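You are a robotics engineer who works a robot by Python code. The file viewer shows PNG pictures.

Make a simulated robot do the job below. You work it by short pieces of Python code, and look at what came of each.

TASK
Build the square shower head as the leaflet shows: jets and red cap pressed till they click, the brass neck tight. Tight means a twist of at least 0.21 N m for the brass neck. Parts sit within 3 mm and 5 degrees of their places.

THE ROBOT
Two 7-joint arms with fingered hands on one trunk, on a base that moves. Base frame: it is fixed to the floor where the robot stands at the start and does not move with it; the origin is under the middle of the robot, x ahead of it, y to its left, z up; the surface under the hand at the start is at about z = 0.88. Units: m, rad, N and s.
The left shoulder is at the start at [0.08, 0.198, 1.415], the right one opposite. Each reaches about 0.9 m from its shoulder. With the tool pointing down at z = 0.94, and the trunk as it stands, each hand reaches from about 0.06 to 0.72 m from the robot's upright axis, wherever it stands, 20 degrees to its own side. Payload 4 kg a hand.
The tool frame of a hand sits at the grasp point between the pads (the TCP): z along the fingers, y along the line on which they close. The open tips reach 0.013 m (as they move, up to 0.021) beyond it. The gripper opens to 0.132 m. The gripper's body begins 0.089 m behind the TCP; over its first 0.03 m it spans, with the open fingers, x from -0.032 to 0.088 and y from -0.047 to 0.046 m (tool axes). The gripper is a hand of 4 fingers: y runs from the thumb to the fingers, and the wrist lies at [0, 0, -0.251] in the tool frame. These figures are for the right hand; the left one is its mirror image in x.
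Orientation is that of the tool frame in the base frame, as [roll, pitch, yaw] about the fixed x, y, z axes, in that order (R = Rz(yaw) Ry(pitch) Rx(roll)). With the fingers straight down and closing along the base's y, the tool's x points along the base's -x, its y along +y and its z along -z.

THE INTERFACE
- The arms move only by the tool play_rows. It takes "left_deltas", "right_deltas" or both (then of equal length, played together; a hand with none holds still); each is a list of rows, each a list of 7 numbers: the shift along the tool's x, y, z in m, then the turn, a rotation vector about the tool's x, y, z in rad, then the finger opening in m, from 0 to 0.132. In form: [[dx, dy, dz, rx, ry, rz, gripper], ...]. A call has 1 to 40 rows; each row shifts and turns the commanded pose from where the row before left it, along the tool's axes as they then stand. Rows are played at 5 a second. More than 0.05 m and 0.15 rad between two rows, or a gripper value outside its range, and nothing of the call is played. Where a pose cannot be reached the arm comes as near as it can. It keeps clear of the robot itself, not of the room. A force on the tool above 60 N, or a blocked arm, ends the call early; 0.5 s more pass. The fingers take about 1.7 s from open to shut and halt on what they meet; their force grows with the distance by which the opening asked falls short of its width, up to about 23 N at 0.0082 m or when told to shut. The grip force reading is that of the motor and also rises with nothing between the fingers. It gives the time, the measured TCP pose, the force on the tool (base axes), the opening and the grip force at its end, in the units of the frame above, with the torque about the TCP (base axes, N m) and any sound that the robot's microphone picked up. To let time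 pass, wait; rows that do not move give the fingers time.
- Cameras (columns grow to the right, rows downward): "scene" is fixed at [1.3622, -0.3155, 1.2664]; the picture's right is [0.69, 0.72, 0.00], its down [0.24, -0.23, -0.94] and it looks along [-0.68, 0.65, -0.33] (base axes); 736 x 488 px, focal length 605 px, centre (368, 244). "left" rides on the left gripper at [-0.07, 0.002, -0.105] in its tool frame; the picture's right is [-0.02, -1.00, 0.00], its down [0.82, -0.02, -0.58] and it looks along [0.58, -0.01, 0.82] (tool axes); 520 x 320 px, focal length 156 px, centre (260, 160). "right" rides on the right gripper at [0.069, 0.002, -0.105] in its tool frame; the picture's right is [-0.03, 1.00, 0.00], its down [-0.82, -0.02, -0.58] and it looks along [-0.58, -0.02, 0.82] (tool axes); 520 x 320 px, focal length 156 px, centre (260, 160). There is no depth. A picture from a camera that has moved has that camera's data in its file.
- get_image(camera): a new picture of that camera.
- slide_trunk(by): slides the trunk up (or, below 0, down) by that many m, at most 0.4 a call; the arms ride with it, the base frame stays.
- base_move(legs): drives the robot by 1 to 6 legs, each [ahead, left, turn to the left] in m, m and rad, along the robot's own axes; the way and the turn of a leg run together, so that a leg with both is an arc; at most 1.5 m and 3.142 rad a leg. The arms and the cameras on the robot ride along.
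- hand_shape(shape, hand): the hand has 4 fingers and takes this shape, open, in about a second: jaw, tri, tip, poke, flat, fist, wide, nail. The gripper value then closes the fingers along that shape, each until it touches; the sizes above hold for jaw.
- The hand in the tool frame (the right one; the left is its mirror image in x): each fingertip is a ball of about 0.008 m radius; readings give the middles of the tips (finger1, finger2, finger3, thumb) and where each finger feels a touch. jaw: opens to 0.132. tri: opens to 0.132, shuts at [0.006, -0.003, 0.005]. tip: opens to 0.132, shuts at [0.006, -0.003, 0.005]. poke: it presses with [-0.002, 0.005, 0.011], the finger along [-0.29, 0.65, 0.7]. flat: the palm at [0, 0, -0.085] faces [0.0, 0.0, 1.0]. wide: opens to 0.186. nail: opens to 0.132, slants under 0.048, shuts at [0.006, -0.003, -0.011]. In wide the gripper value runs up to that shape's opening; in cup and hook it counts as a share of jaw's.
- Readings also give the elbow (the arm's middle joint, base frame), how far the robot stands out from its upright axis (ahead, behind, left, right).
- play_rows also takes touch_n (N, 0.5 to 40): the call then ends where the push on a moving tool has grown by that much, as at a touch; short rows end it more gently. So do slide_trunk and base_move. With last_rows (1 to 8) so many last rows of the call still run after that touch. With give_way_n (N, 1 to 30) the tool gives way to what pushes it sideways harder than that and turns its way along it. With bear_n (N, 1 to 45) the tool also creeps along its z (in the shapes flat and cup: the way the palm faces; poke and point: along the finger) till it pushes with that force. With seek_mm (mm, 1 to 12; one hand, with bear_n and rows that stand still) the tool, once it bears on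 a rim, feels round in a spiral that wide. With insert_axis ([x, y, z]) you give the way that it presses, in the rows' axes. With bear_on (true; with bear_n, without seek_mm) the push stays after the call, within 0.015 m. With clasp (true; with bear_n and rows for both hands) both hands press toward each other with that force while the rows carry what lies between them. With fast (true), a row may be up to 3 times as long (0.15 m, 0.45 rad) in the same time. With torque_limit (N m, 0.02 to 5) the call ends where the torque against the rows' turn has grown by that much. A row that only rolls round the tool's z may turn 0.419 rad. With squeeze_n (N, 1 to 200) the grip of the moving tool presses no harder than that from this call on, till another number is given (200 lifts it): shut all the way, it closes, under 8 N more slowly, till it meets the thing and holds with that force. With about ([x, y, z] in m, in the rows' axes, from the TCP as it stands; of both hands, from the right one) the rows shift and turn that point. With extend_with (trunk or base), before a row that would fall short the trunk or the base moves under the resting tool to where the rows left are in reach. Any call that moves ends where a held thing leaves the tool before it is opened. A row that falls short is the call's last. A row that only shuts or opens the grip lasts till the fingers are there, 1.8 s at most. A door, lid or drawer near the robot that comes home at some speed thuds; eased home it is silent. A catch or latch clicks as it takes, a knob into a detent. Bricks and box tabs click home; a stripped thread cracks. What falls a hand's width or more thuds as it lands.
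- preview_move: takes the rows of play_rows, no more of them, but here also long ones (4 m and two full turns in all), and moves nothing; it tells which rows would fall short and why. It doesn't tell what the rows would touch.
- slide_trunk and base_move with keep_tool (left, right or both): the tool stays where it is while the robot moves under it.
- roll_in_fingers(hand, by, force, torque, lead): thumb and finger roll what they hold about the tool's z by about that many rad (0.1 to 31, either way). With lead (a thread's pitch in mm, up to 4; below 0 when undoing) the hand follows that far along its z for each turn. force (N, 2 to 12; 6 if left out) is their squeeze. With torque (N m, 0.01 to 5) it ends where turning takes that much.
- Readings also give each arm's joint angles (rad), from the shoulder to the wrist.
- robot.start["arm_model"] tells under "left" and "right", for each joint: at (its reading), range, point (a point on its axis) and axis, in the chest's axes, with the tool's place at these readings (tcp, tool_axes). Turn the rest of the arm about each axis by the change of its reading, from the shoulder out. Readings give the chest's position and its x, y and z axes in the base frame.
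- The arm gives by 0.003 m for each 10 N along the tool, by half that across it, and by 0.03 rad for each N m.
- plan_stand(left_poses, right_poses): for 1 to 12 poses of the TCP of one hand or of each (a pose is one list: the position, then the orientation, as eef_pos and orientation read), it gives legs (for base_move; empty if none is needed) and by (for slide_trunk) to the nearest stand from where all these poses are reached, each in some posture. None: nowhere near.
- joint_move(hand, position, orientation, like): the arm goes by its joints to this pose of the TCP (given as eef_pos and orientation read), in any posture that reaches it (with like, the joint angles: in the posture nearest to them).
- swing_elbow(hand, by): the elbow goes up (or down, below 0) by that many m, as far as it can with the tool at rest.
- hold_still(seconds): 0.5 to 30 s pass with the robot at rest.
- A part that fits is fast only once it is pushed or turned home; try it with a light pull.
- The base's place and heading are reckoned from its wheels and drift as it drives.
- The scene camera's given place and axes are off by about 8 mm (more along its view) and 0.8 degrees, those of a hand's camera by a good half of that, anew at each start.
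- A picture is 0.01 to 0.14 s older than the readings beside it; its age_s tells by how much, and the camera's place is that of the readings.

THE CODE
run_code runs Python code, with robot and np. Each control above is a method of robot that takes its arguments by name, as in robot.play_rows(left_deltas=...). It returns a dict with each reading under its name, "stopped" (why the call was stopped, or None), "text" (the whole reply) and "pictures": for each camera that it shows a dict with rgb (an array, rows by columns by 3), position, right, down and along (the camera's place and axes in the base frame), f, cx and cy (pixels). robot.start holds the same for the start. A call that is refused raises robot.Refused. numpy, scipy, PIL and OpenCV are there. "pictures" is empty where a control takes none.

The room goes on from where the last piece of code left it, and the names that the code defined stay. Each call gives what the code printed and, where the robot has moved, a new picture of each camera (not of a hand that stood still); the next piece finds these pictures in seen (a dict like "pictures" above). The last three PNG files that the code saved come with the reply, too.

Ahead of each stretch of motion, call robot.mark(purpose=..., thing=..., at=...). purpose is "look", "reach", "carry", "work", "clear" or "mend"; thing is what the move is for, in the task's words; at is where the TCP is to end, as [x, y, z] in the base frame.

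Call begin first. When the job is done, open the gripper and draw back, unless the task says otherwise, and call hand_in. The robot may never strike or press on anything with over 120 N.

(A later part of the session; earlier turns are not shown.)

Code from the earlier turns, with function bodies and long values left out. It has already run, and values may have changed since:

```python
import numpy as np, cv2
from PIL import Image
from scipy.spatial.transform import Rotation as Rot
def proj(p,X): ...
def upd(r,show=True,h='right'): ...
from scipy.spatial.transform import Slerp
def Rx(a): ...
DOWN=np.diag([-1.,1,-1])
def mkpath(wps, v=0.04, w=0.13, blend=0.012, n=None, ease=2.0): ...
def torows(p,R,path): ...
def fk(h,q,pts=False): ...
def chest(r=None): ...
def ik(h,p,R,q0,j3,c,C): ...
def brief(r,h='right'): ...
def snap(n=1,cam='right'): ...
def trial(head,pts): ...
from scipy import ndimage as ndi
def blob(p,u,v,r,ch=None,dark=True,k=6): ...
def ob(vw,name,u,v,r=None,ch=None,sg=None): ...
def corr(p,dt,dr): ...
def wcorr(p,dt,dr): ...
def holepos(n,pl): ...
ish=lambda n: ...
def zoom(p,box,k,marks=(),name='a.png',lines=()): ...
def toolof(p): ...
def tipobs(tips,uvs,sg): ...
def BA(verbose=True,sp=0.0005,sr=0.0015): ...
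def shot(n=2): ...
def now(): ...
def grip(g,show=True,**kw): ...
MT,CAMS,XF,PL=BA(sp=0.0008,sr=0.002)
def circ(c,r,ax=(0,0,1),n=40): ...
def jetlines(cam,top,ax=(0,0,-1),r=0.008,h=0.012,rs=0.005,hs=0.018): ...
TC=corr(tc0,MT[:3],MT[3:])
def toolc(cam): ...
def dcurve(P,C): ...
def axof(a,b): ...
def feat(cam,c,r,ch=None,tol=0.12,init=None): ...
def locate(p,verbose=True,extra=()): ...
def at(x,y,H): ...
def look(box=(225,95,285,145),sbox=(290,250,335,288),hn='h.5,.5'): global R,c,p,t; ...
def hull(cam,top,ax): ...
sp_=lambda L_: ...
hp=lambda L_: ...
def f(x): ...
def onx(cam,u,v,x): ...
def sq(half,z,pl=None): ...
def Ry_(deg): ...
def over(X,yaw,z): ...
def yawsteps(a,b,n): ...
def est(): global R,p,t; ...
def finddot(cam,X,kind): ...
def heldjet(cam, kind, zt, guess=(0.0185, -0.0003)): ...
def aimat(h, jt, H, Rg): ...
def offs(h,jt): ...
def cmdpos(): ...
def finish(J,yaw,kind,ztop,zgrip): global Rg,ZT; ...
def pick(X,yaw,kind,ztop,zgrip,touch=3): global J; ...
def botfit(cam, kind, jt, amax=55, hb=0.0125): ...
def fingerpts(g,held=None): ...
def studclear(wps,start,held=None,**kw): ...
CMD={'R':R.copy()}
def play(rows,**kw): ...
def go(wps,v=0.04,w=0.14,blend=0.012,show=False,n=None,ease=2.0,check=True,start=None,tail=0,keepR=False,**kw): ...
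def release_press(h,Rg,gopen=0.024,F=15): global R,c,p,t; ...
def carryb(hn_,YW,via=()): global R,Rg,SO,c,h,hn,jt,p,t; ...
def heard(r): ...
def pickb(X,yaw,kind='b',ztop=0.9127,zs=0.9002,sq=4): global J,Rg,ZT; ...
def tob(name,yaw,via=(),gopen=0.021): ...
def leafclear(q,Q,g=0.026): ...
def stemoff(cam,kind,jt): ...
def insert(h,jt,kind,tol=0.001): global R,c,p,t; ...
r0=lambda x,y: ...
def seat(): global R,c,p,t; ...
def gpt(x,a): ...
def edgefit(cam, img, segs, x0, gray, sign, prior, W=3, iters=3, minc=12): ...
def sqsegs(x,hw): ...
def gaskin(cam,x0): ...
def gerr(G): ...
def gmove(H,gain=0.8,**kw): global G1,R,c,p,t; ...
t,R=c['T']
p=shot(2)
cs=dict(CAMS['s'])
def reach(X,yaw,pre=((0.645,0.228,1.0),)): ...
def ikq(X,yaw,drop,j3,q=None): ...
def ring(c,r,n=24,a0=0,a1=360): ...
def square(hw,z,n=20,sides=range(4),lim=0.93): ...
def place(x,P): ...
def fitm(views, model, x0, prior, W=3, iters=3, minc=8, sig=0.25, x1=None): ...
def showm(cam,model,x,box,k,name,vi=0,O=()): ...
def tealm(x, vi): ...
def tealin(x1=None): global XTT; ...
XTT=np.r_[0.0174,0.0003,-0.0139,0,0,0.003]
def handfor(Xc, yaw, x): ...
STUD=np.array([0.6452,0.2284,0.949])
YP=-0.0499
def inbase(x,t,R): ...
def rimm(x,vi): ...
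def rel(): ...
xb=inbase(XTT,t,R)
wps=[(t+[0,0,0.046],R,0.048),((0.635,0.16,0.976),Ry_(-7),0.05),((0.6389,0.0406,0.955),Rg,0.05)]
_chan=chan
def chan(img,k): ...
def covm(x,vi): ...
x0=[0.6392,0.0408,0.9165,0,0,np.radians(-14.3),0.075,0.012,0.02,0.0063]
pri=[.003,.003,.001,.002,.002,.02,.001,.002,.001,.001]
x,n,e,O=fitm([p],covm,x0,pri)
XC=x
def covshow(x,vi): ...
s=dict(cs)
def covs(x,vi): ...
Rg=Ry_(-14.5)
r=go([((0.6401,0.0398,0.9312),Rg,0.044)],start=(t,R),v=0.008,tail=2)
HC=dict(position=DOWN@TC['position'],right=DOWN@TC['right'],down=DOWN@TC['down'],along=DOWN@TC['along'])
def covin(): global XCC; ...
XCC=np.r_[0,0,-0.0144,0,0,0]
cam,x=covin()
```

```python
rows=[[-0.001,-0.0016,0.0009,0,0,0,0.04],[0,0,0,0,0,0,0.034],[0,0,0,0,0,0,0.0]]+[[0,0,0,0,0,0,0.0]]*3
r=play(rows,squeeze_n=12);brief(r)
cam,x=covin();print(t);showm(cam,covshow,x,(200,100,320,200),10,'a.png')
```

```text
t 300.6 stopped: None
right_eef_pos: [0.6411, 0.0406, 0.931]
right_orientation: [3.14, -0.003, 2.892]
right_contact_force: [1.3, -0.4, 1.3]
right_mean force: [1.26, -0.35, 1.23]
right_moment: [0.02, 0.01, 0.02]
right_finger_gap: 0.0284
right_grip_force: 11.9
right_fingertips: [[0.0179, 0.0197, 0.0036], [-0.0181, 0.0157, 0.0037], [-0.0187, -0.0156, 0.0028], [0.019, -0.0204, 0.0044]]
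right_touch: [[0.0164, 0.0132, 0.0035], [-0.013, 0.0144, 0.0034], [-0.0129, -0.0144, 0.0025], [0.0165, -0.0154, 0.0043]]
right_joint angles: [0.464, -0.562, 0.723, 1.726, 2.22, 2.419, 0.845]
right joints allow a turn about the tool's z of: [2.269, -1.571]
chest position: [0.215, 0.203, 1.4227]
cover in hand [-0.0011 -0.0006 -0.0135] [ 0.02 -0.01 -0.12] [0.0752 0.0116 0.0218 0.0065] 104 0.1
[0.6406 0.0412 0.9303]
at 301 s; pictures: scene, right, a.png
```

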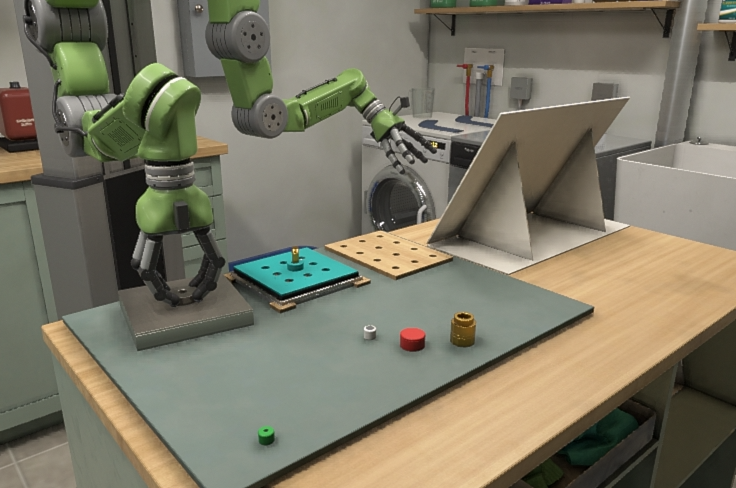

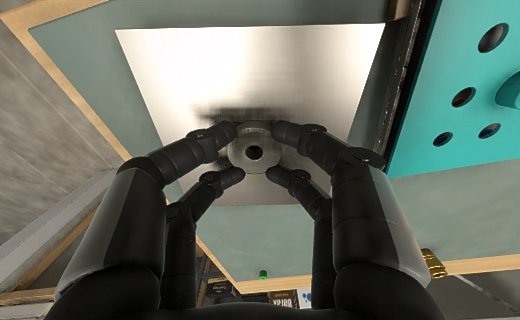

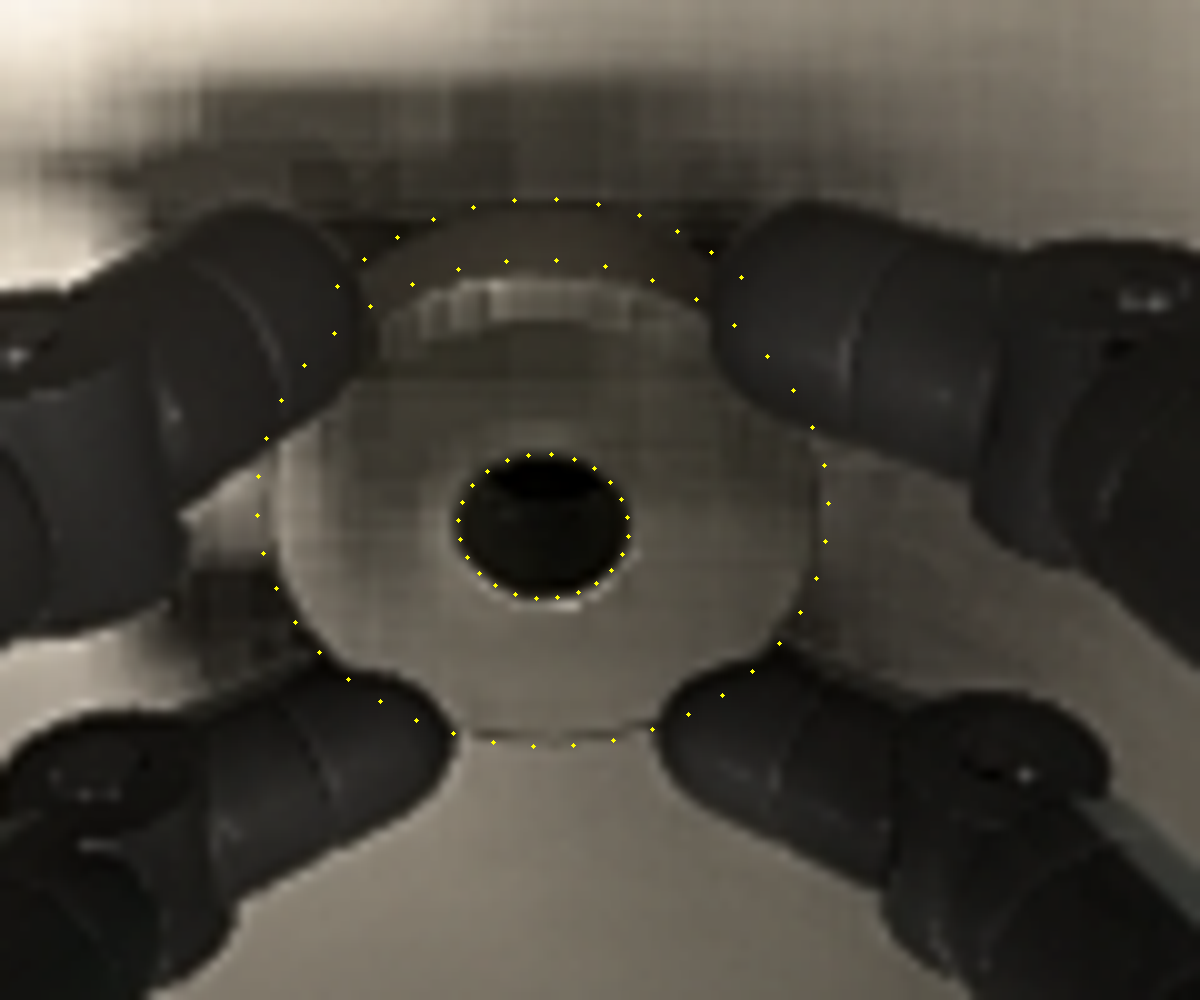

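```python
robot.mark(purpose='carry',thing='steel cover',at=[0.6462,0.229,0.939])
XC[8]=0.0208
rows=[[0,0,-0.002,0,0,0,0],[0,0,-0.003,0,0,0,0],[0,0,-0.002,0,0,0,0]]+[[0,0,0,0,0,0,0.0]]*3
r=play(rows);brief(r)
cam,x=covin();print(t)
```

```text
t 301.9 stopped: None
right_eef_pos: [0.6415, 0.0402, 0.937]
right_orientation: [-3.142, -0.003, 2.892]
right_contact_force: [1.1, -0.3, -2.1]
right_mean force: [0.22, -0.14, -2.55]
right_moment: [-0.01, 0.02, -0.01]
right_finger_gap: 0.028
right_grip_force: 11.4
right_fingertips: [[0.0179, 0.0197, 0.0036], [-0.0181, 0.0157, 0.0037], [-0.0187, -0.0156, 0.0028], [0.019, -0.0204, 0.0044]]
right_touch: [[0.0172, 0.0145, 0.004], [-0.0127, 0.014, 0.0023], [-0.013, -0.014, 0.0031], [0.0173, -0.0148, 0.0035]]
right_joint angles: [0.466, -0.571, 0.745, 1.726, 2.201, 2.445, 0.824]
right joints allow a turn about the tool's z of: [2.269, -1.396]
chest position: [0.2152, 0.203, 1.4227]
cover in hand [-0.0011 -0.0004 -0.0139] [-0.14 -0.36 -0.1 ] [0.0752 0.0117 0.0215 0.0066] 102 0.1
[0.6399 0.0398 0.9354]
at 302 s; pictures: scene, right
```

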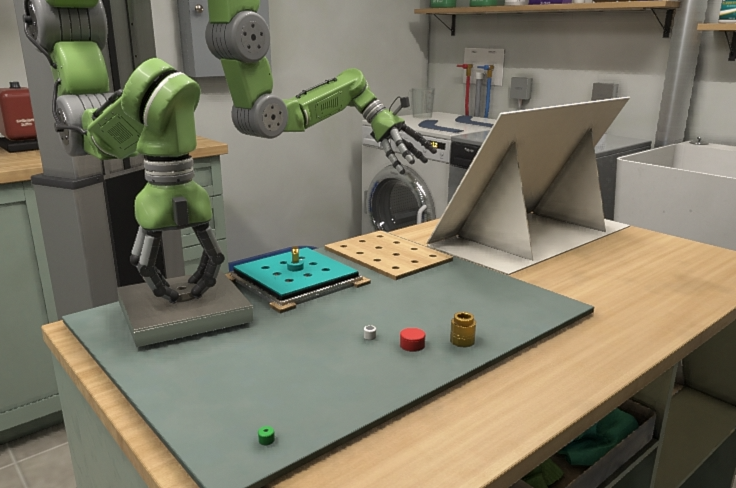

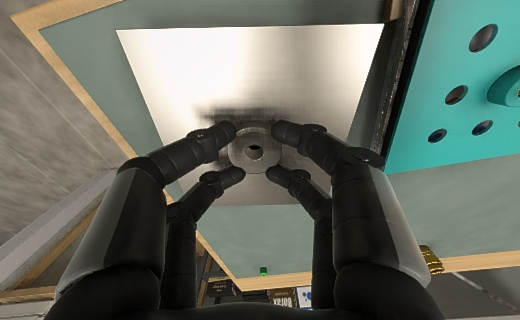

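```python
r=upd(robot.hold_still(seconds=4),False);brief(r)
cam,x=covin();print(t)
```

```text
t 305.9 stopped: None
right_eef_pos: [0.6415, 0.0402, 0.937]
right_orientation: [3.14, -0.003, 2.892]
right_contact_force: [0.1, -0.1, -2.6]
right_mean force: [0.0, -0.07, -2.19]
right_moment: [-0.01, -0.01, 0.01]
right_finger_gap: 0.028
right_grip_force: 12.2
right_fingertips: [[0.0179, 0.0197, 0.0036], [-0.0181, 0.0157, 0.0037], [-0.0187, -0.0156, 0.0028], [0.019, -0.0204, 0.0044]]
right_touch: [[0.0167, 0.0155, 0.0041], [-0.0133, 0.0139, 0.0026], [-0.0134, -0.0143, 0.0031], [0.0172, -0.0145, 0.0036]]
right_joint angles: [0.466, -0.571, 0.745, 1.726, 2.201, 2.445, 0.824]
chest position: [0.2152, 0.203, 1.4227]
cover in hand [-0.0011 -0.0005 -0.0139] [-0.12 -0.17  0.01] [0.0752 0.0116 0.0216 0.0065] 103 0.1
[0.6399 0.0398 0.9354]
at 306 s; pictures: scene
```

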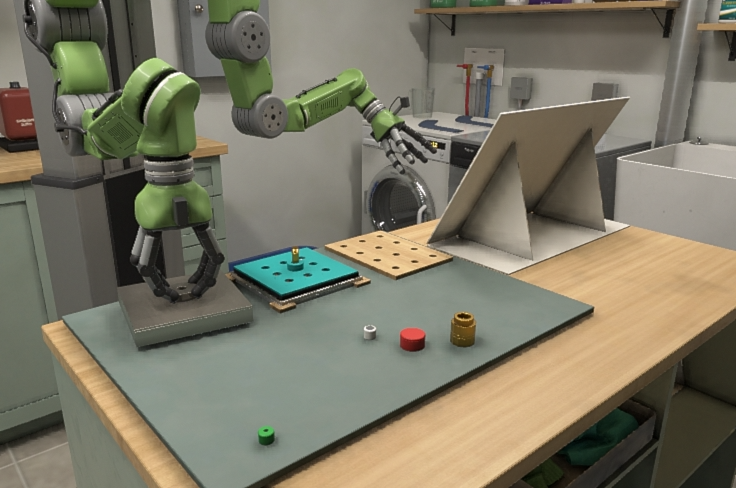

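```python
CMD['R']=Slerp([0,1],Rot.from_matrix([CMD['R'],R])) (0.3).as_matrix()
q,Q=handfor([*STUD[:2],0.958],YP-0.002,XCC);print(q)
wps=[((t[0],t[1]+0.002,0.966),R,0),((0.643,0.095,0.996),Ry_(-10),0),((q[0],q[1]-0.01,0.996),Q,0),(q,Q,0)]
r=go(wps,start=(t,R),v=0.016,blend=0.008,ease=3,tail=2);brief(r)
cam,x=covin();xb=inbase(XCC,t,R);print('FK',xb[:3].round(4),np.degrees(xb[3:]).round(2))
Image.fromarray(p['rgb']).resize((1560,960),Image.BICUBIC).save('a.png')
s=dict(cs);s['rgb']=snap(4,'scene')['rgb'];showm(s,covs if False else (lambda x,vi:[square(x[6],0,24),ring([0,0,x[7]],x[8],30),square(x[6],-0.0225,24,[0,3])]),np.r_[xb,XC[6:]],(215,205,385,315),8,'b.png')
```

```text
[0.6464 0.2288 0.9719]
t 310.2 stopped: None
right_eef_pos: [0.6489, 0.2301, 0.9728]
right_orientation: [3.14, 0.001, 3.087]
right_contact_force: [0.8, 0.3, -2.3]
right_mean force: [0.12, -0.24, -2.68]
right_moment: [0.01, 0.0, 0.03]
right_finger_gap: 0.0276
right_grip_force: 11.9
right_fingertips: [[0.0179, 0.0197, 0.0036], [-0.0176, 0.0158, 0.0035], [-0.0187, -0.0156, 0.0028], [0.019, -0.0204, 0.0044]]
right_touch: [[0.0169, 0.0144, 0.0036], [-0.0127, 0.0136, 0.0046], [-0.0128, -0.0145, 0.0029], [0.0164, -0.0151, 0.0039]]
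right_joint angles: [-0.147, -0.485, 0.99, 1.454, 2.117, 2.553, 1.161]
right joints allow a turn about the tool's z of: [2.094, -4.363]
chest position: [0.2153, 0.2037, 1.42]
cover in hand [-0.0013 -0.0005 -0.0142] [-0.3   0.54 -0.01] [0.0752 0.0108 0.0211 0.0068] 96 0.1
FK [0.6472 0.2296 0.9577] [-0.18  0.48 -3.21]
at 310 s; pictures: scene, right, a.png, b.png
```

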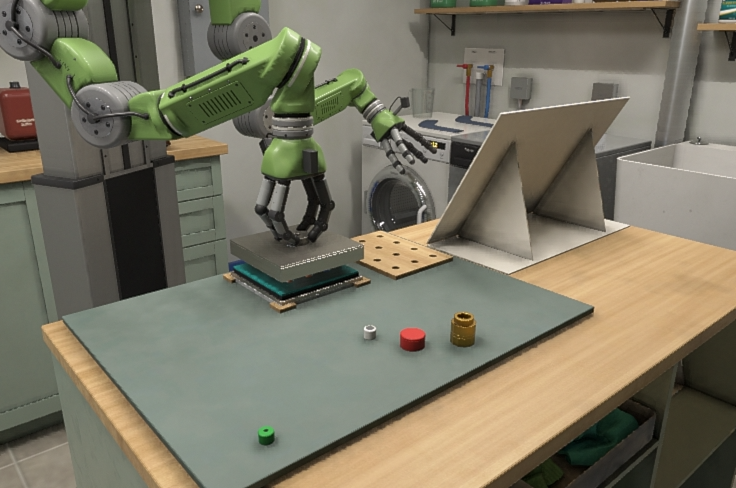

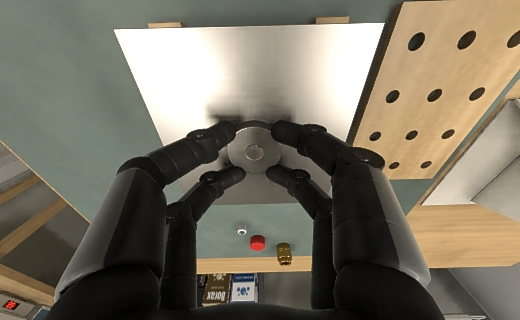

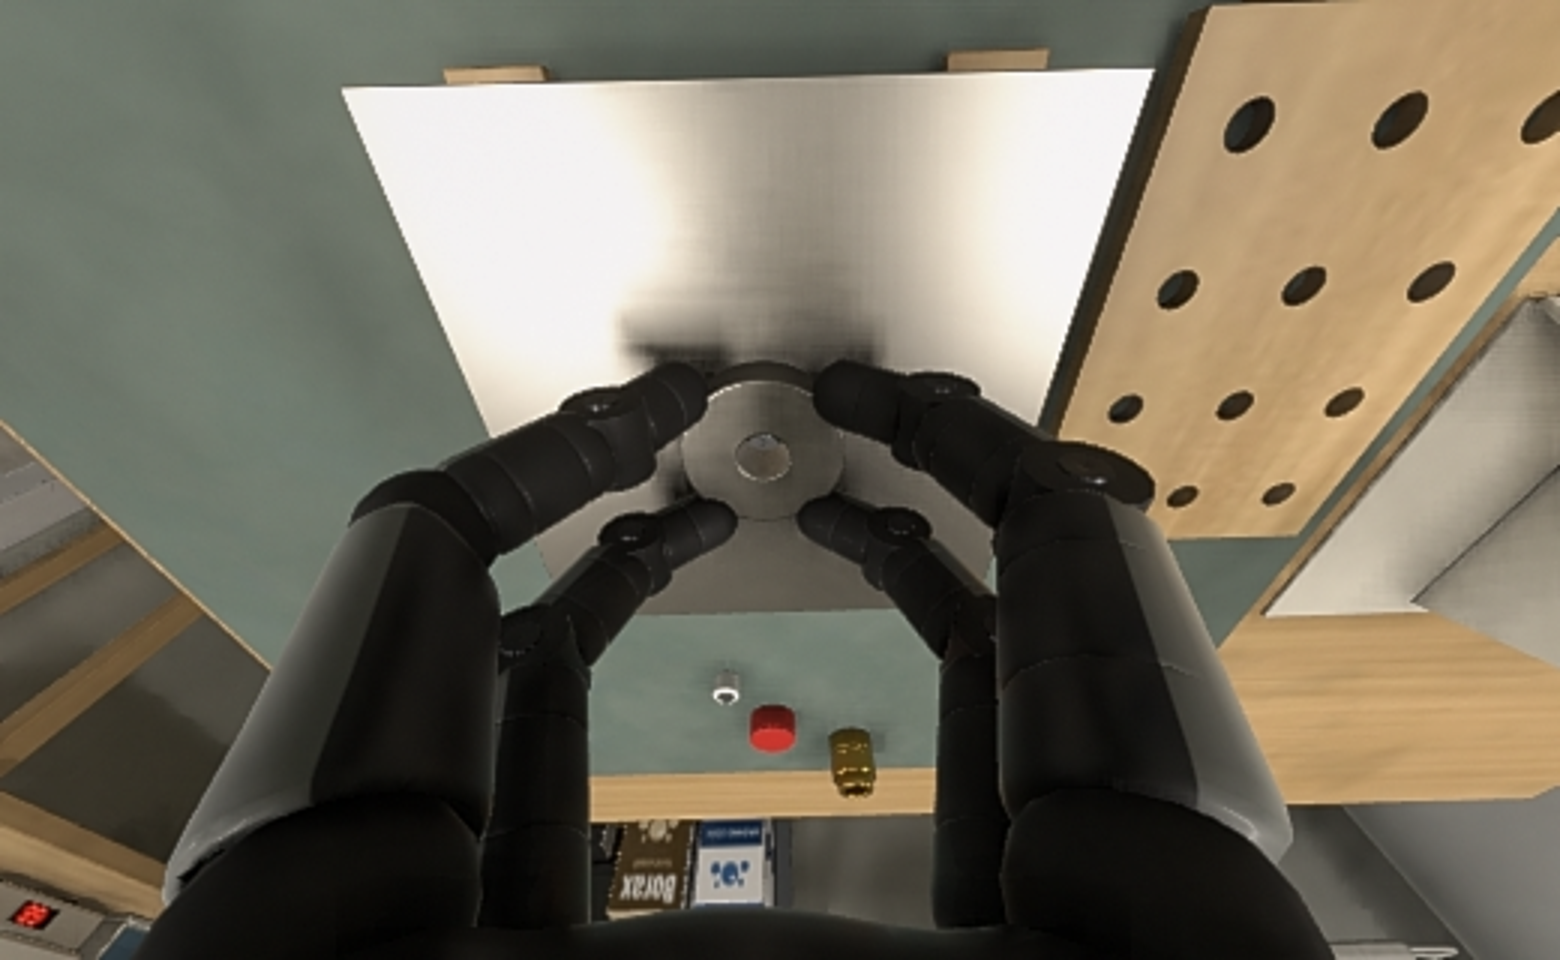

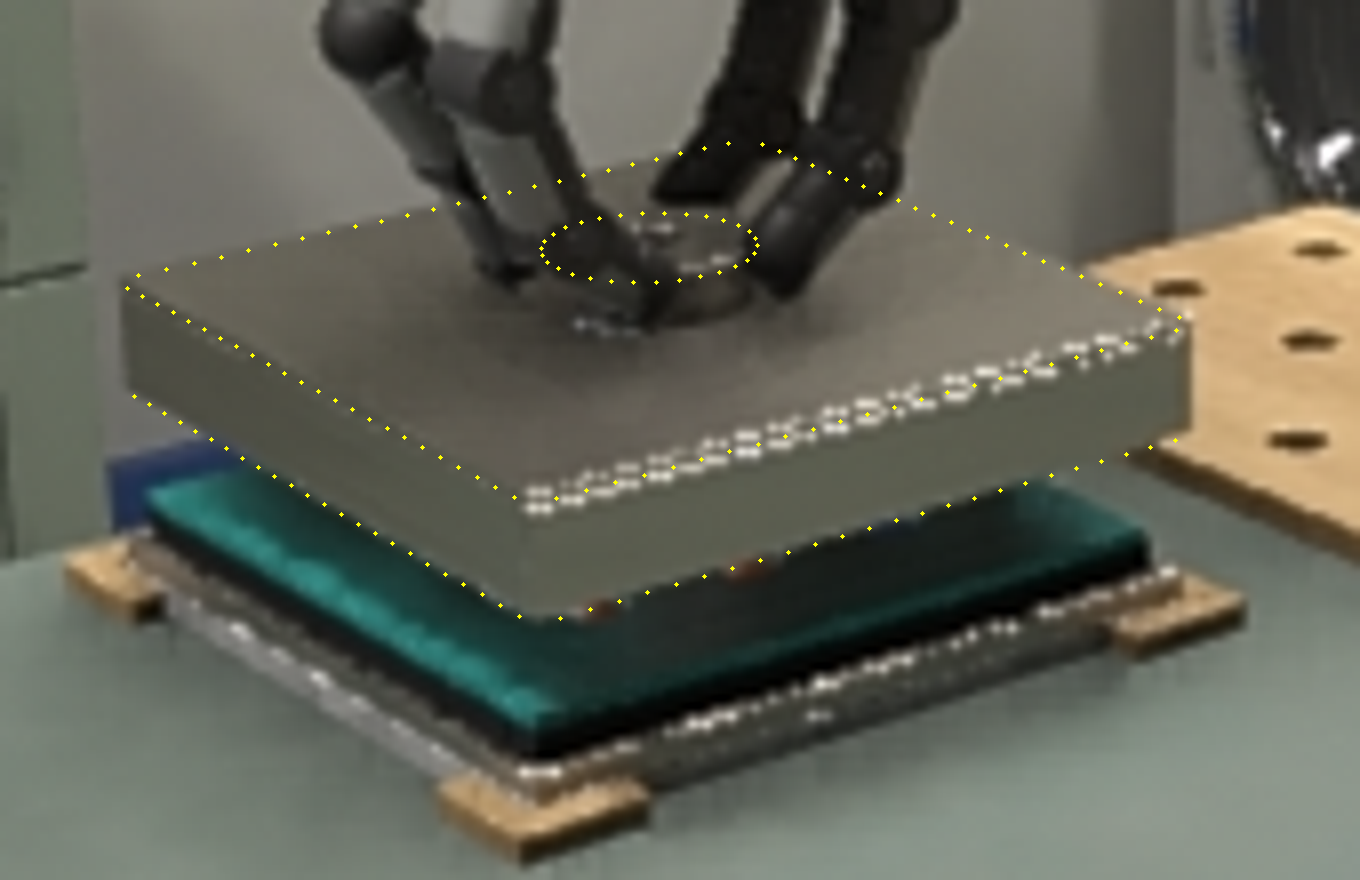

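```python
def jigm(x,vi):
    a,b=x[6],x[7];M=[]
    for sy in (1,-1):
        M.append((np.array([[-a,sy*y,0] for y in np.linspace(b+0.002,a-0.002,14)]),np.tile([-1.,0,0],(14,1)),'red',-1))
        M.append((np.array([[xx,sy*a,0] for xx in np.linspace(-a+0.001,-a+0.005,6)]),np.tile([0,sy,0.],(6,1)),'red',-1))
    return M
def jig(cam,a=0.0865,sa=1e-5,z=0.8985):
    x,n,e,O=fitm([cam],jigm,[*PL[:2],z,0,0,YP,a,0.056],[.004,.004,1e-5,1e-5,1e-5,.02,sa,1e-5],W=4,iters=4);return x,n,e
x4,n,e=jig(CAMS['w4'],sa=0.003);print(x4.round(4),np.degrees(x4[5]).round(2),n,e)
x5,n,e=jig(p,a=x4[6]);print(x5.round(4),np.degrees(x5[5]).round(2),n,e)
showm(CAMS['w4'],jigm,x4,(115,30,395,90),5,'a.png');showm(p,jigm,x5,(115,0,395,60),5,'b.png')
def covm2(x,vi): return covm(x,vi)[:2]
cam=dict(p);cam.update(HC)
x,n,e,O=fitm([cam],covm2,np.r_[XCC[:6],XC[6:]],[.003,.003,.002,.05,.05,.05,1e-5,3e-4,5e-4,2e-4],W=3,iters=3);print(x.round(4),np.degrees(x[3:6]).round(2),n,e)
showm(cam,covshow,x,(100,10,410,220),5,'c.png')
# scene: the cover's upright corners
g=chan(s['rgb'],'lum')
for u0,v0,v1 in [(230,244,252),(364,249,256)]:
    prof=g[v0:v1,u0-4:u0+5].mean(0);d=np.abs(np.diff(prof));j=d.argmax();w=d[j-1:j+2];print('edge u',u0-4+j+1+(w[2]-w[0])/w.sum())
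print([proj(s,place(xb,np.array([[a*0.0752,a*0.0752,-0.011]])))[0].round(2) for a in(-1,1)])
```

```text
[ 0.6451  0.2281  0.8985 -0.     -0.     -0.0472  0.0845  0.056 ] -2.71 9 0.02
[ 0.646   0.2273  0.8985  0.     -0.     -0.0495  0.0845  0.056 ] -2.84 37 0.08
[-0.0013 -0.0004 -0.0141 -0.0087  0.0091  0.0002  0.0752  0.0114  0.0208  0.0065] [-0.5   0.52  0.01] 74 0.09
edge u 230.27665793175532
edge u 363.96522532209326
[array([229.72, 246.69]), array([364.5 , 252.23])]
at 310 s; pictures: a.png, b.png, c.png
```

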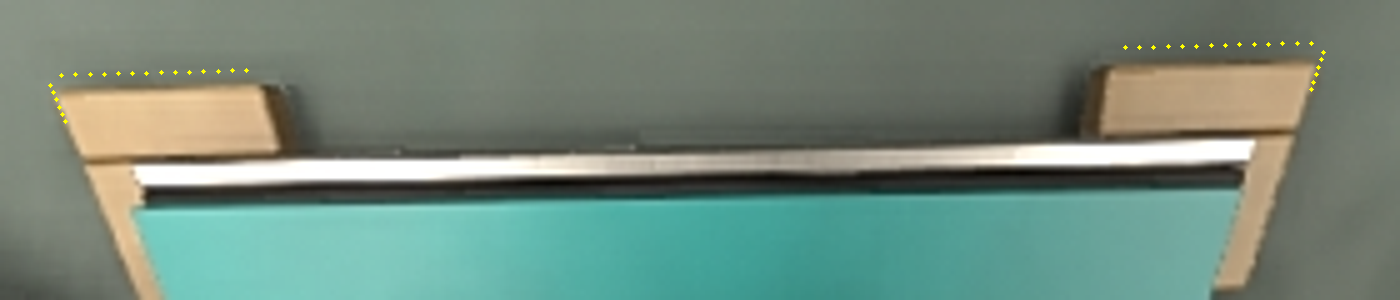

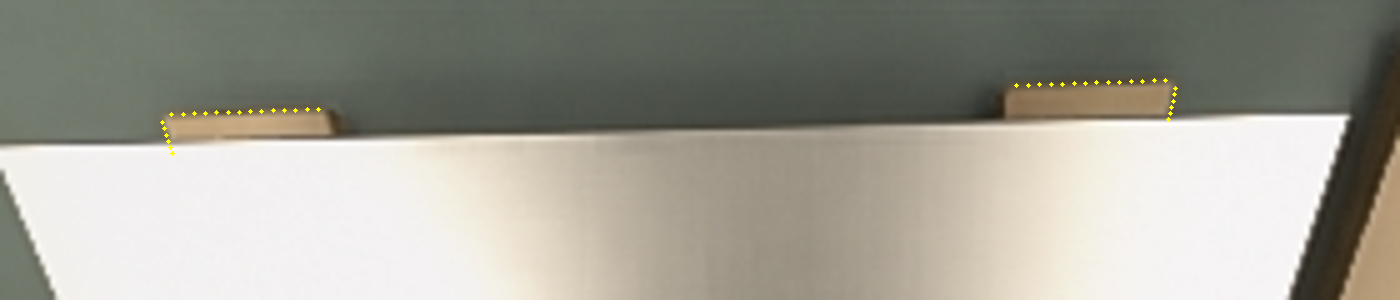

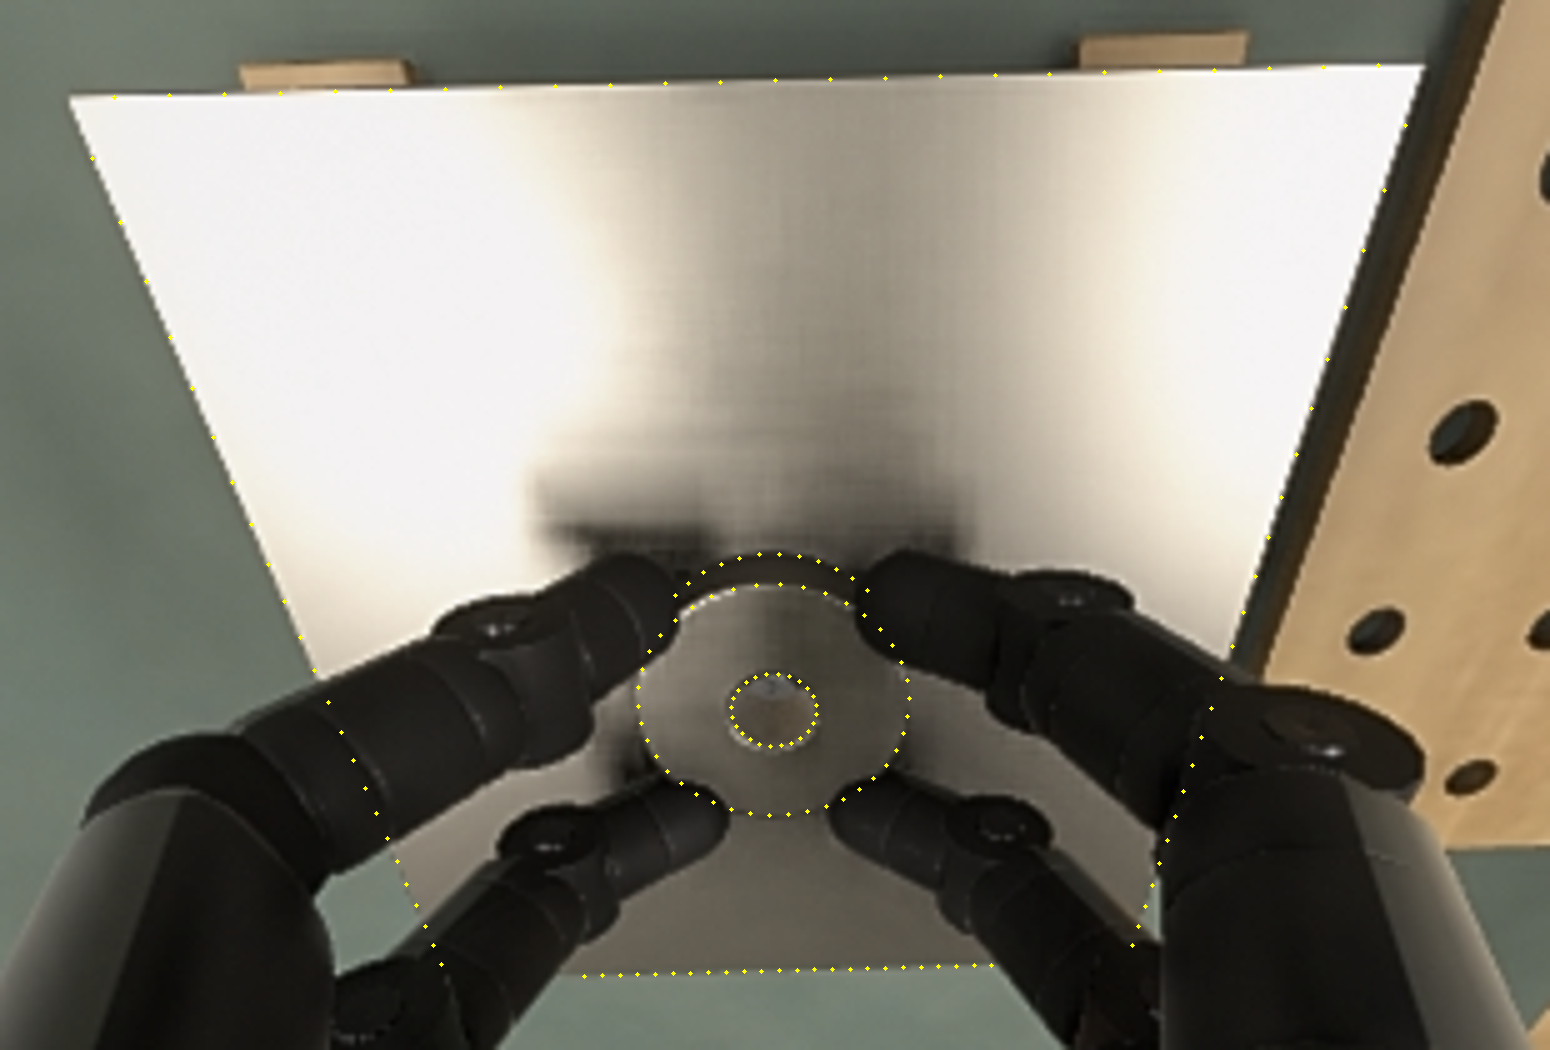

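```python
XCC=x
x4,n,e=jig(CAMS['w4'],a=0.0825,sa=0.003);print(x4.round(4),np.degrees(x4[5]).round(2),n,e)
x5,n,e=jig(p,a=x4[6]);print(x5.round(4),np.degrees(x5[5]).round(2),n,e)
x6,n,e=jig(p,a=x4[6],sa=0.003);print(x6.round(4),np.degrees(x6[5]).round(2),n,e)
showm(CAMS['w4'],jigm,x4,(115,30,395,90),5,'a.png')
JIG=dict(x=x4.copy(),stud=np.array([0.6459,0.2286]))
xb=inbase(XCC,t,R)
studnow=JIG['stud']+x5[:2]-x4[:2];print('stud in this picture',studnow,'cover',xb[:3].round(4),np.degrees(xb[3:]).round(2),'off',(xb[:2]-studnow).round(4),'yaw off',np.degrees(xb[5]-(x5[5]-x4[5])-np.radians(-2.9)).round(2))
print(proj(s,[*STUD[:2],0.947]), proj(s,xb[:3]-[0,0,0.011]))
```

```text
[ 0.6468  0.2279  0.8985 -0.      0.     -0.0494  0.0845  0.056 ] -2.83 40 0.07
[ 0.646   0.2273  0.8985  0.     -0.     -0.0495  0.0845  0.056 ] -2.84 37 0.08
[ 0.6458  0.2274  0.8985 -0.      0.     -0.0495  0.0843  0.056 ] -2.83 37 0.03
stud in this picture [0.6451 0.228 ] cover [0.6473 0.2298 0.9577] [-0.38  0.48 -3.19] off [0.0022 0.0018] yaw off -0.28
[295.147  249.1148] [296.6892 249.4064]
at 310 s; pictures: a.png
```

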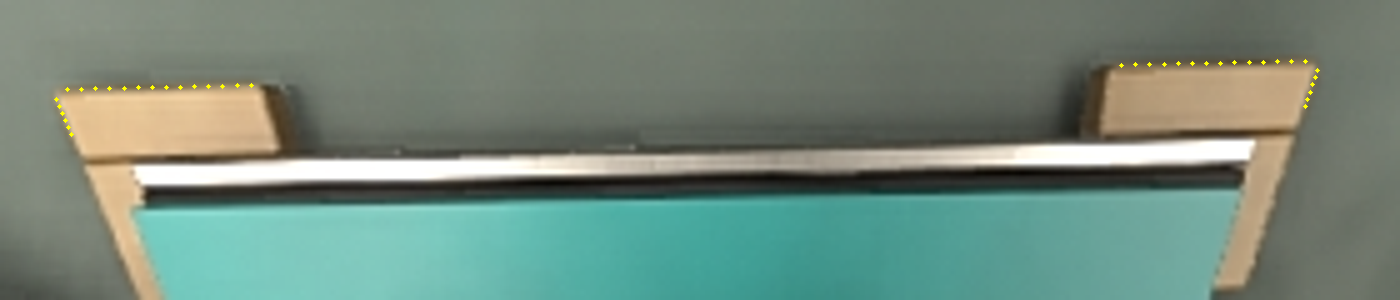

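```python
def covrel():
    global XCC
    est();cam=dict(p);cam.update(HC)
    x,n,e,O=fitm([cam],covm2,np.r_[XCC[:6],XC[6:]],[.003,.003,.002,.05,.05,.05,1e-5,3e-4,5e-4,2e-4],W=3,iters=3);XCC=x
    x5,n5,e5=jig(p,a=JIG['x'][6]);xb=inbase(XCC,t,R);sn=JIG['stud']+x5[:2]-JIG['x'][:2]
    print('in hand',x[:3].round(4),np.degrees(x[3:6]).round(2),n,e,'| jig',x5[:2].round(4),np.degrees(x5[5]).round(2),n5,'| cover',xb[:3].round(4),np.degrees(xb[3:]).round(2),'off',(xb[:2]-sn).round(4))
    return xb,sn
q,Q=handfor([*(studnow+[0.0002,0]),0.954],np.radians(-2.95),XCC);print(q-t)
CMD['R']=R
r=go([(q,Q,0)],start=(t,R),n=3,tail=2,touch_n=2.5);print(r['stopped'],r.get('right_mean force'))
xb,studnow=covrel()
```

```text
[-0.0021 -0.0019 -0.0037]
None [0.05, -0.32, -2.67]
in hand [-0.0013 -0.0004 -0.0141] [-0.27  0.68  0.01] 74 0.1 | jig [0.6448 0.2278] -2.83 33 | cover [0.6437 0.2276 0.9546] [ 0.23  0.22 -2.7 ] off [-0.0002 -0.0009]
at 311 s; pictures: scene, right
```

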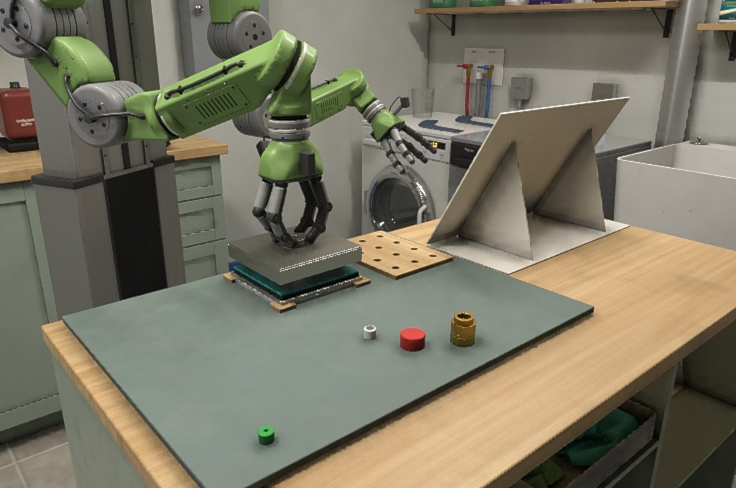

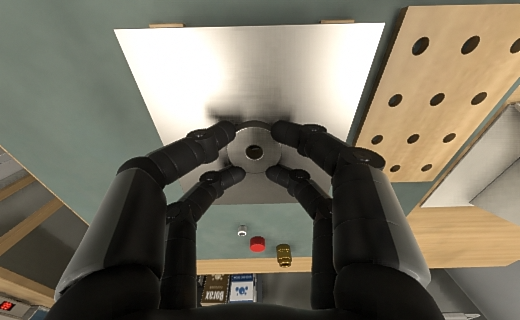

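```python
d=R.T@np.array([0,0,-1.0])
rows=[[*(d*k),0,0,0,0.0] for k in (0.002,0.002,0.003,0.004,0.004,0.003,0.003,0.003,0.002,0.002,0.0015,0.001,0.001)]
rows[0][1]+=0.0003;rows[0][5]+=0.002
r=play(rows,touch_n=3.0);brief(r)
xb,studnow=covrel()
zoom(p,(100,10,410,220),5,name='a.png')
s=dict(cs);s['rgb']=snap(4,'scene')['rgb'];zoom(s,(215,205,385,315),8,name='b.png')
```

```text
t 314.0 stopped: stopped in row 11 (right hand): the force on the tool changed by as much as was asked; the commanded pose now lies on the row's line, as far along as the tool got
right_eef_pos: [0.6451, 0.2278, 0.9429]
right_orientation: [3.132, 0.008, 3.095]
right_contact_force: [-1.4, -0.8, -1.4]
right_moment: [-0.01, -0.03, 0.0]
right_finger_gap: 0.028
right_grip_force: 11.8
right_fingertips: [[0.0186, 0.0192, 0.0026], [-0.0177, 0.0158, 0.0041], [-0.0187, -0.0156, 0.0028], [0.019, -0.0204, 0.0044]]
right_touch: [[0.017, 0.0147, 0.0026], [-0.0125, 0.0129, 0.0042], [-0.0126, -0.0144, 0.0026], [0.0174, -0.0151, 0.0039]]
right_joint angles: [-0.145, -0.459, 0.864, 1.487, 2.231, 2.403, 1.264]
right joints allow a turn about the tool's z of: [1.92, -4.538]
chest position: [0.2154, 0.2032, 1.4234]
stopped in row 11 (right hand): the force on the tool changed by as much as was asked; the commanded pose now lies on the row's line, as far along as the tool got
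in hand [-0.0014 -0.0007 -0.014 ] [-0.27  0.54 -0.13] 75 0.07 | jig [0.6457 0.228 ] -2.77 39 | cover [0.6439 0.2278 0.9282] [ 0.19  0.11 -2.76] off [-0.0008 -0.0009]
at 314 s; pictures: scene, right, a.png, b.png
```

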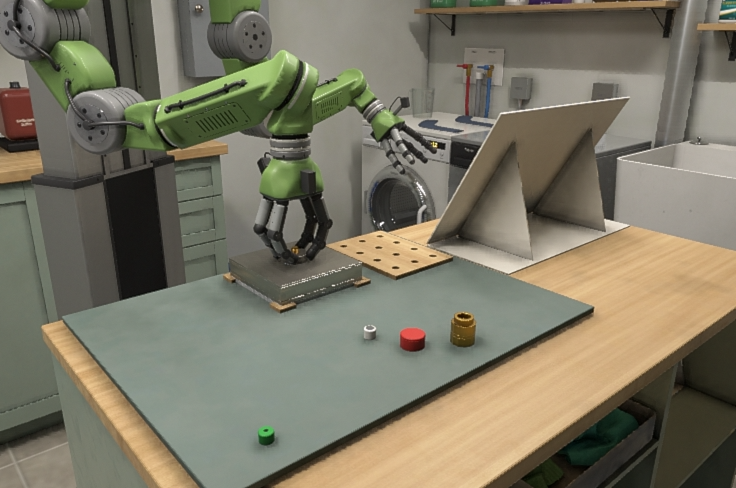

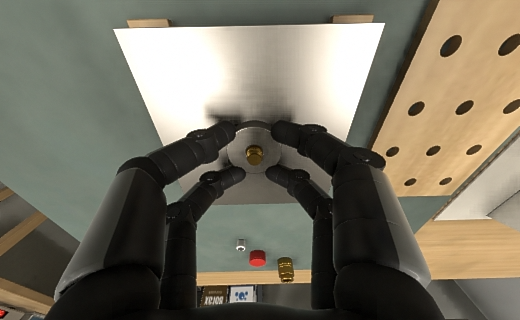

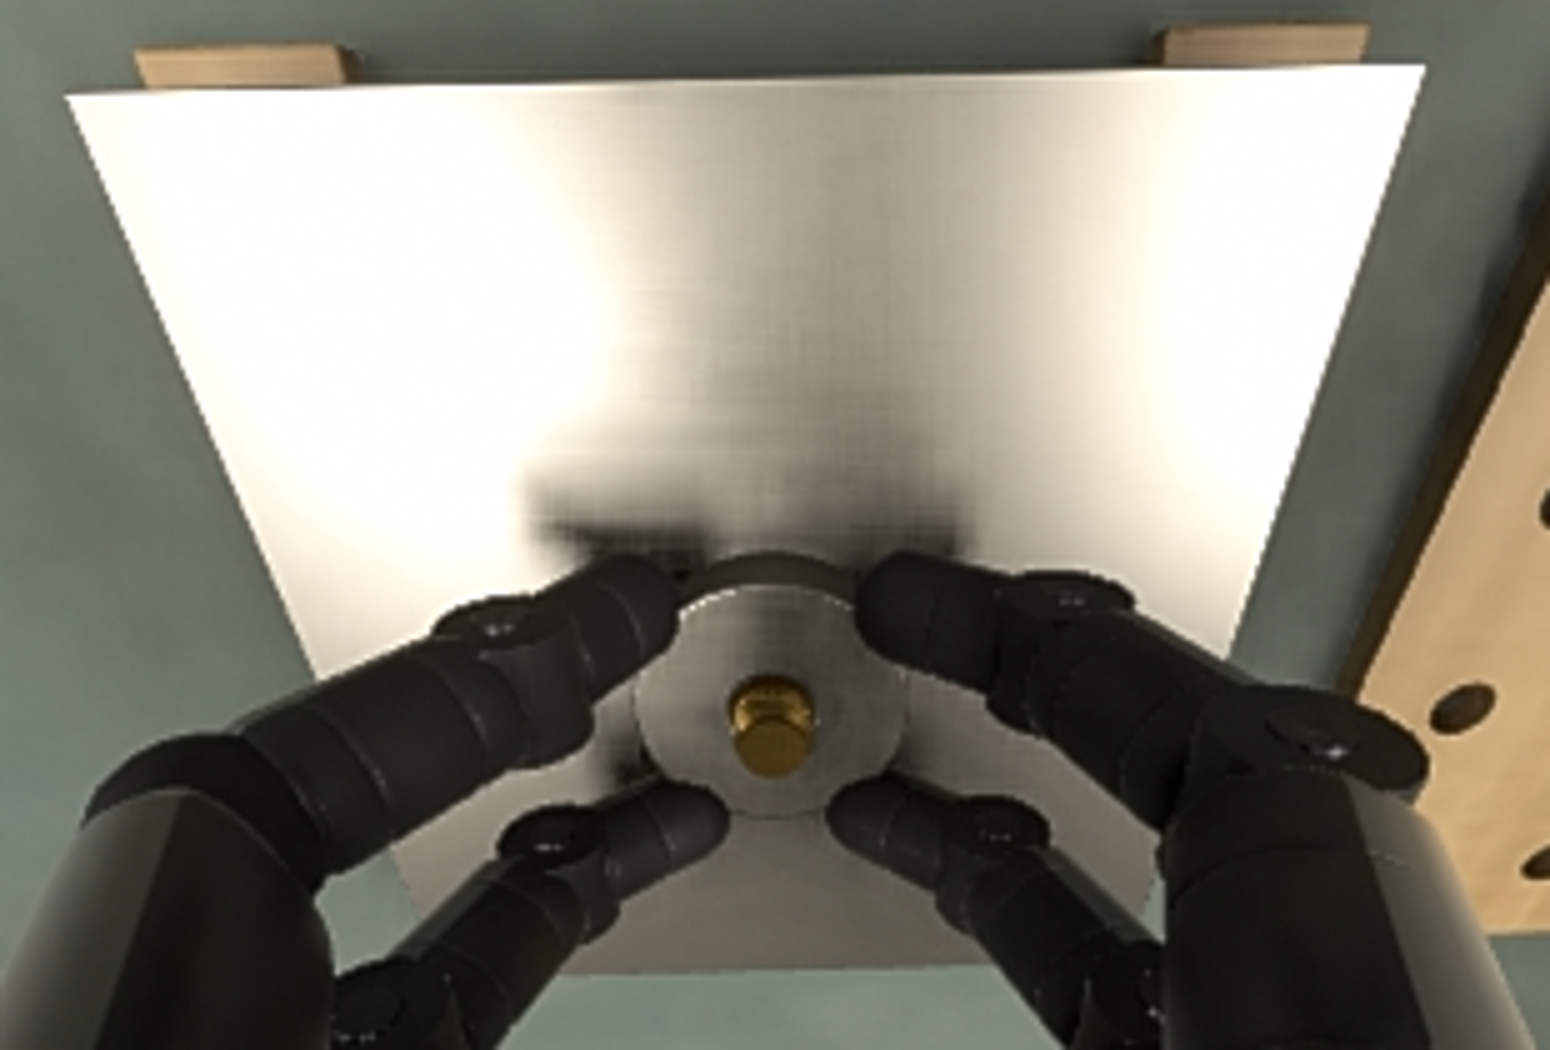

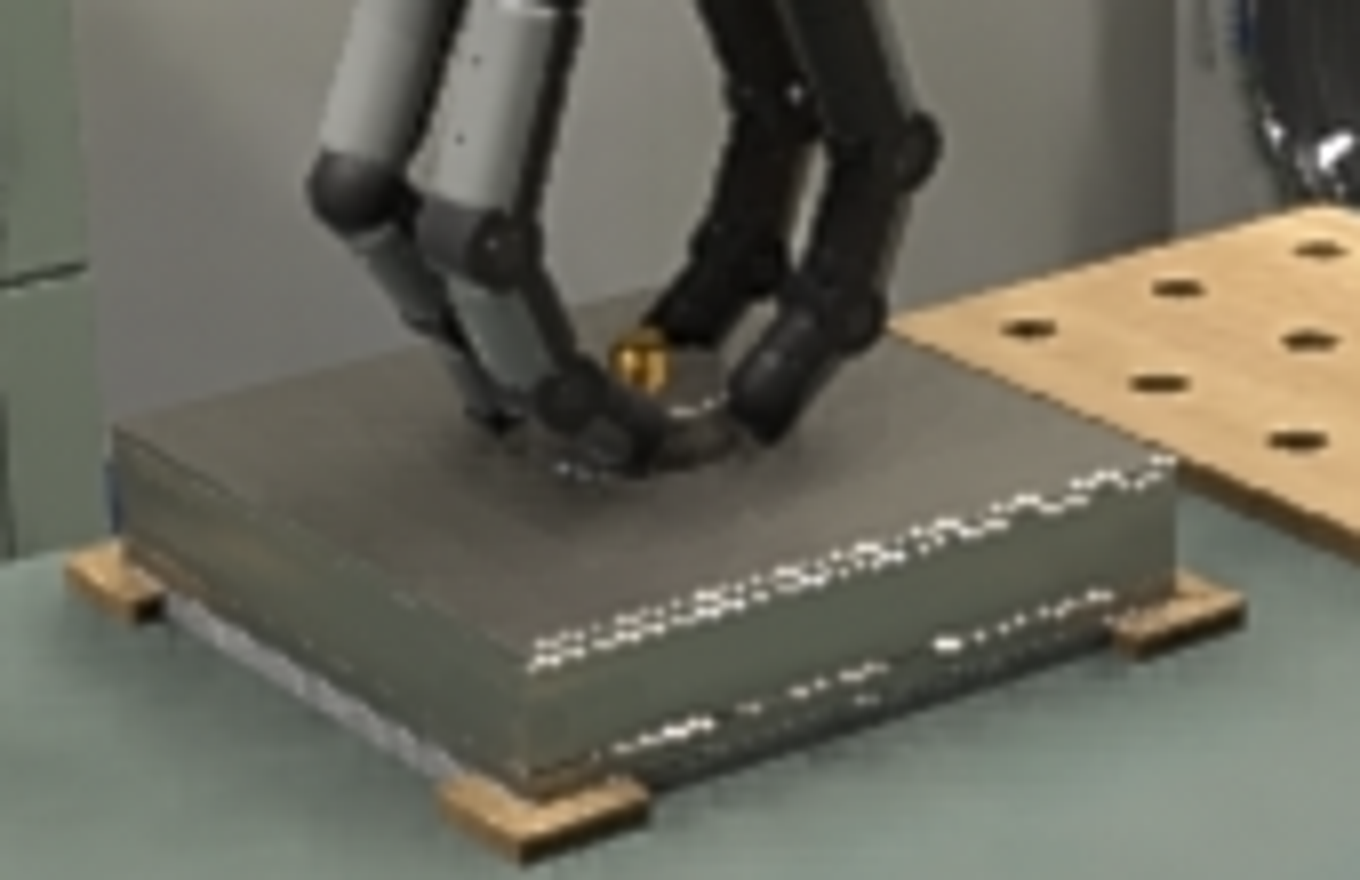

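```python
robot.mark(purpose='clear',thing='steel cover',at=[0.645,0.228,0.968])
r=play([[0,0,0.0008,0,0,0,0.0],[0,0,0,0,0,0,0.045],[0,0,0,0,0,0,0.048],[0,0,0,0,0,0,0.048]]);brief(r)
xb,studnow=covrel();COVER=xb;CAMS['w6']=p
s=dict(cs);s['rgb']=snap(6,'scene')['rgb'];CAMS['s2']=s
zoom(CAMS['w3'],(35,135,135,215),12,name='a.png')
zoom(s,(440,305,485,352),22,name='b.png')
zoom(s,(215,225,385,315),8,name='c.png')
```

```text
t 316.1 stopped: None
right_eef_pos: [0.6451, 0.2273, 0.9428]
right_orientation: [3.131, 0.008, 3.095]
right_contact_force: [1.2, -0.3, 3.0]
right_mean force: [-0.31, -0.11, 2.27]
right_moment: [-0.1, -0.02, -0.01]
right_finger_gap: 0.0486
right_grip_force: 0.0
right_fingertips: [[0.0186, 0.0321, 0.0048], [-0.0187, 0.0324, 0.0051], [-0.0175, -0.0309, 0.0045], [0.0194, -0.0324, 0.0045]]
right_touch: [-, -, [-0.0158, -0.0314, 0.0139], -]
right_joint angles: [-0.141, -0.459, 0.862, 1.487, 2.234, 2.4, 1.264]
right joints allow a turn about the tool's z of: [1.92, -4.538]
chest position: [0.2144, 0.2037, 1.4233]
in hand [-0.0016 -0.0003 -0.0138] [-0.63  0.58 -0.19] 73 0.09 | jig [0.6454 0.2277] -2.82 38 | cover [0.6436 0.2271 0.9289] [-0.11  0.13 -2.85] off [-0.0009 -0.0014]
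at 316 s; pictures: scene, right, a.png, b.png, c.png
```

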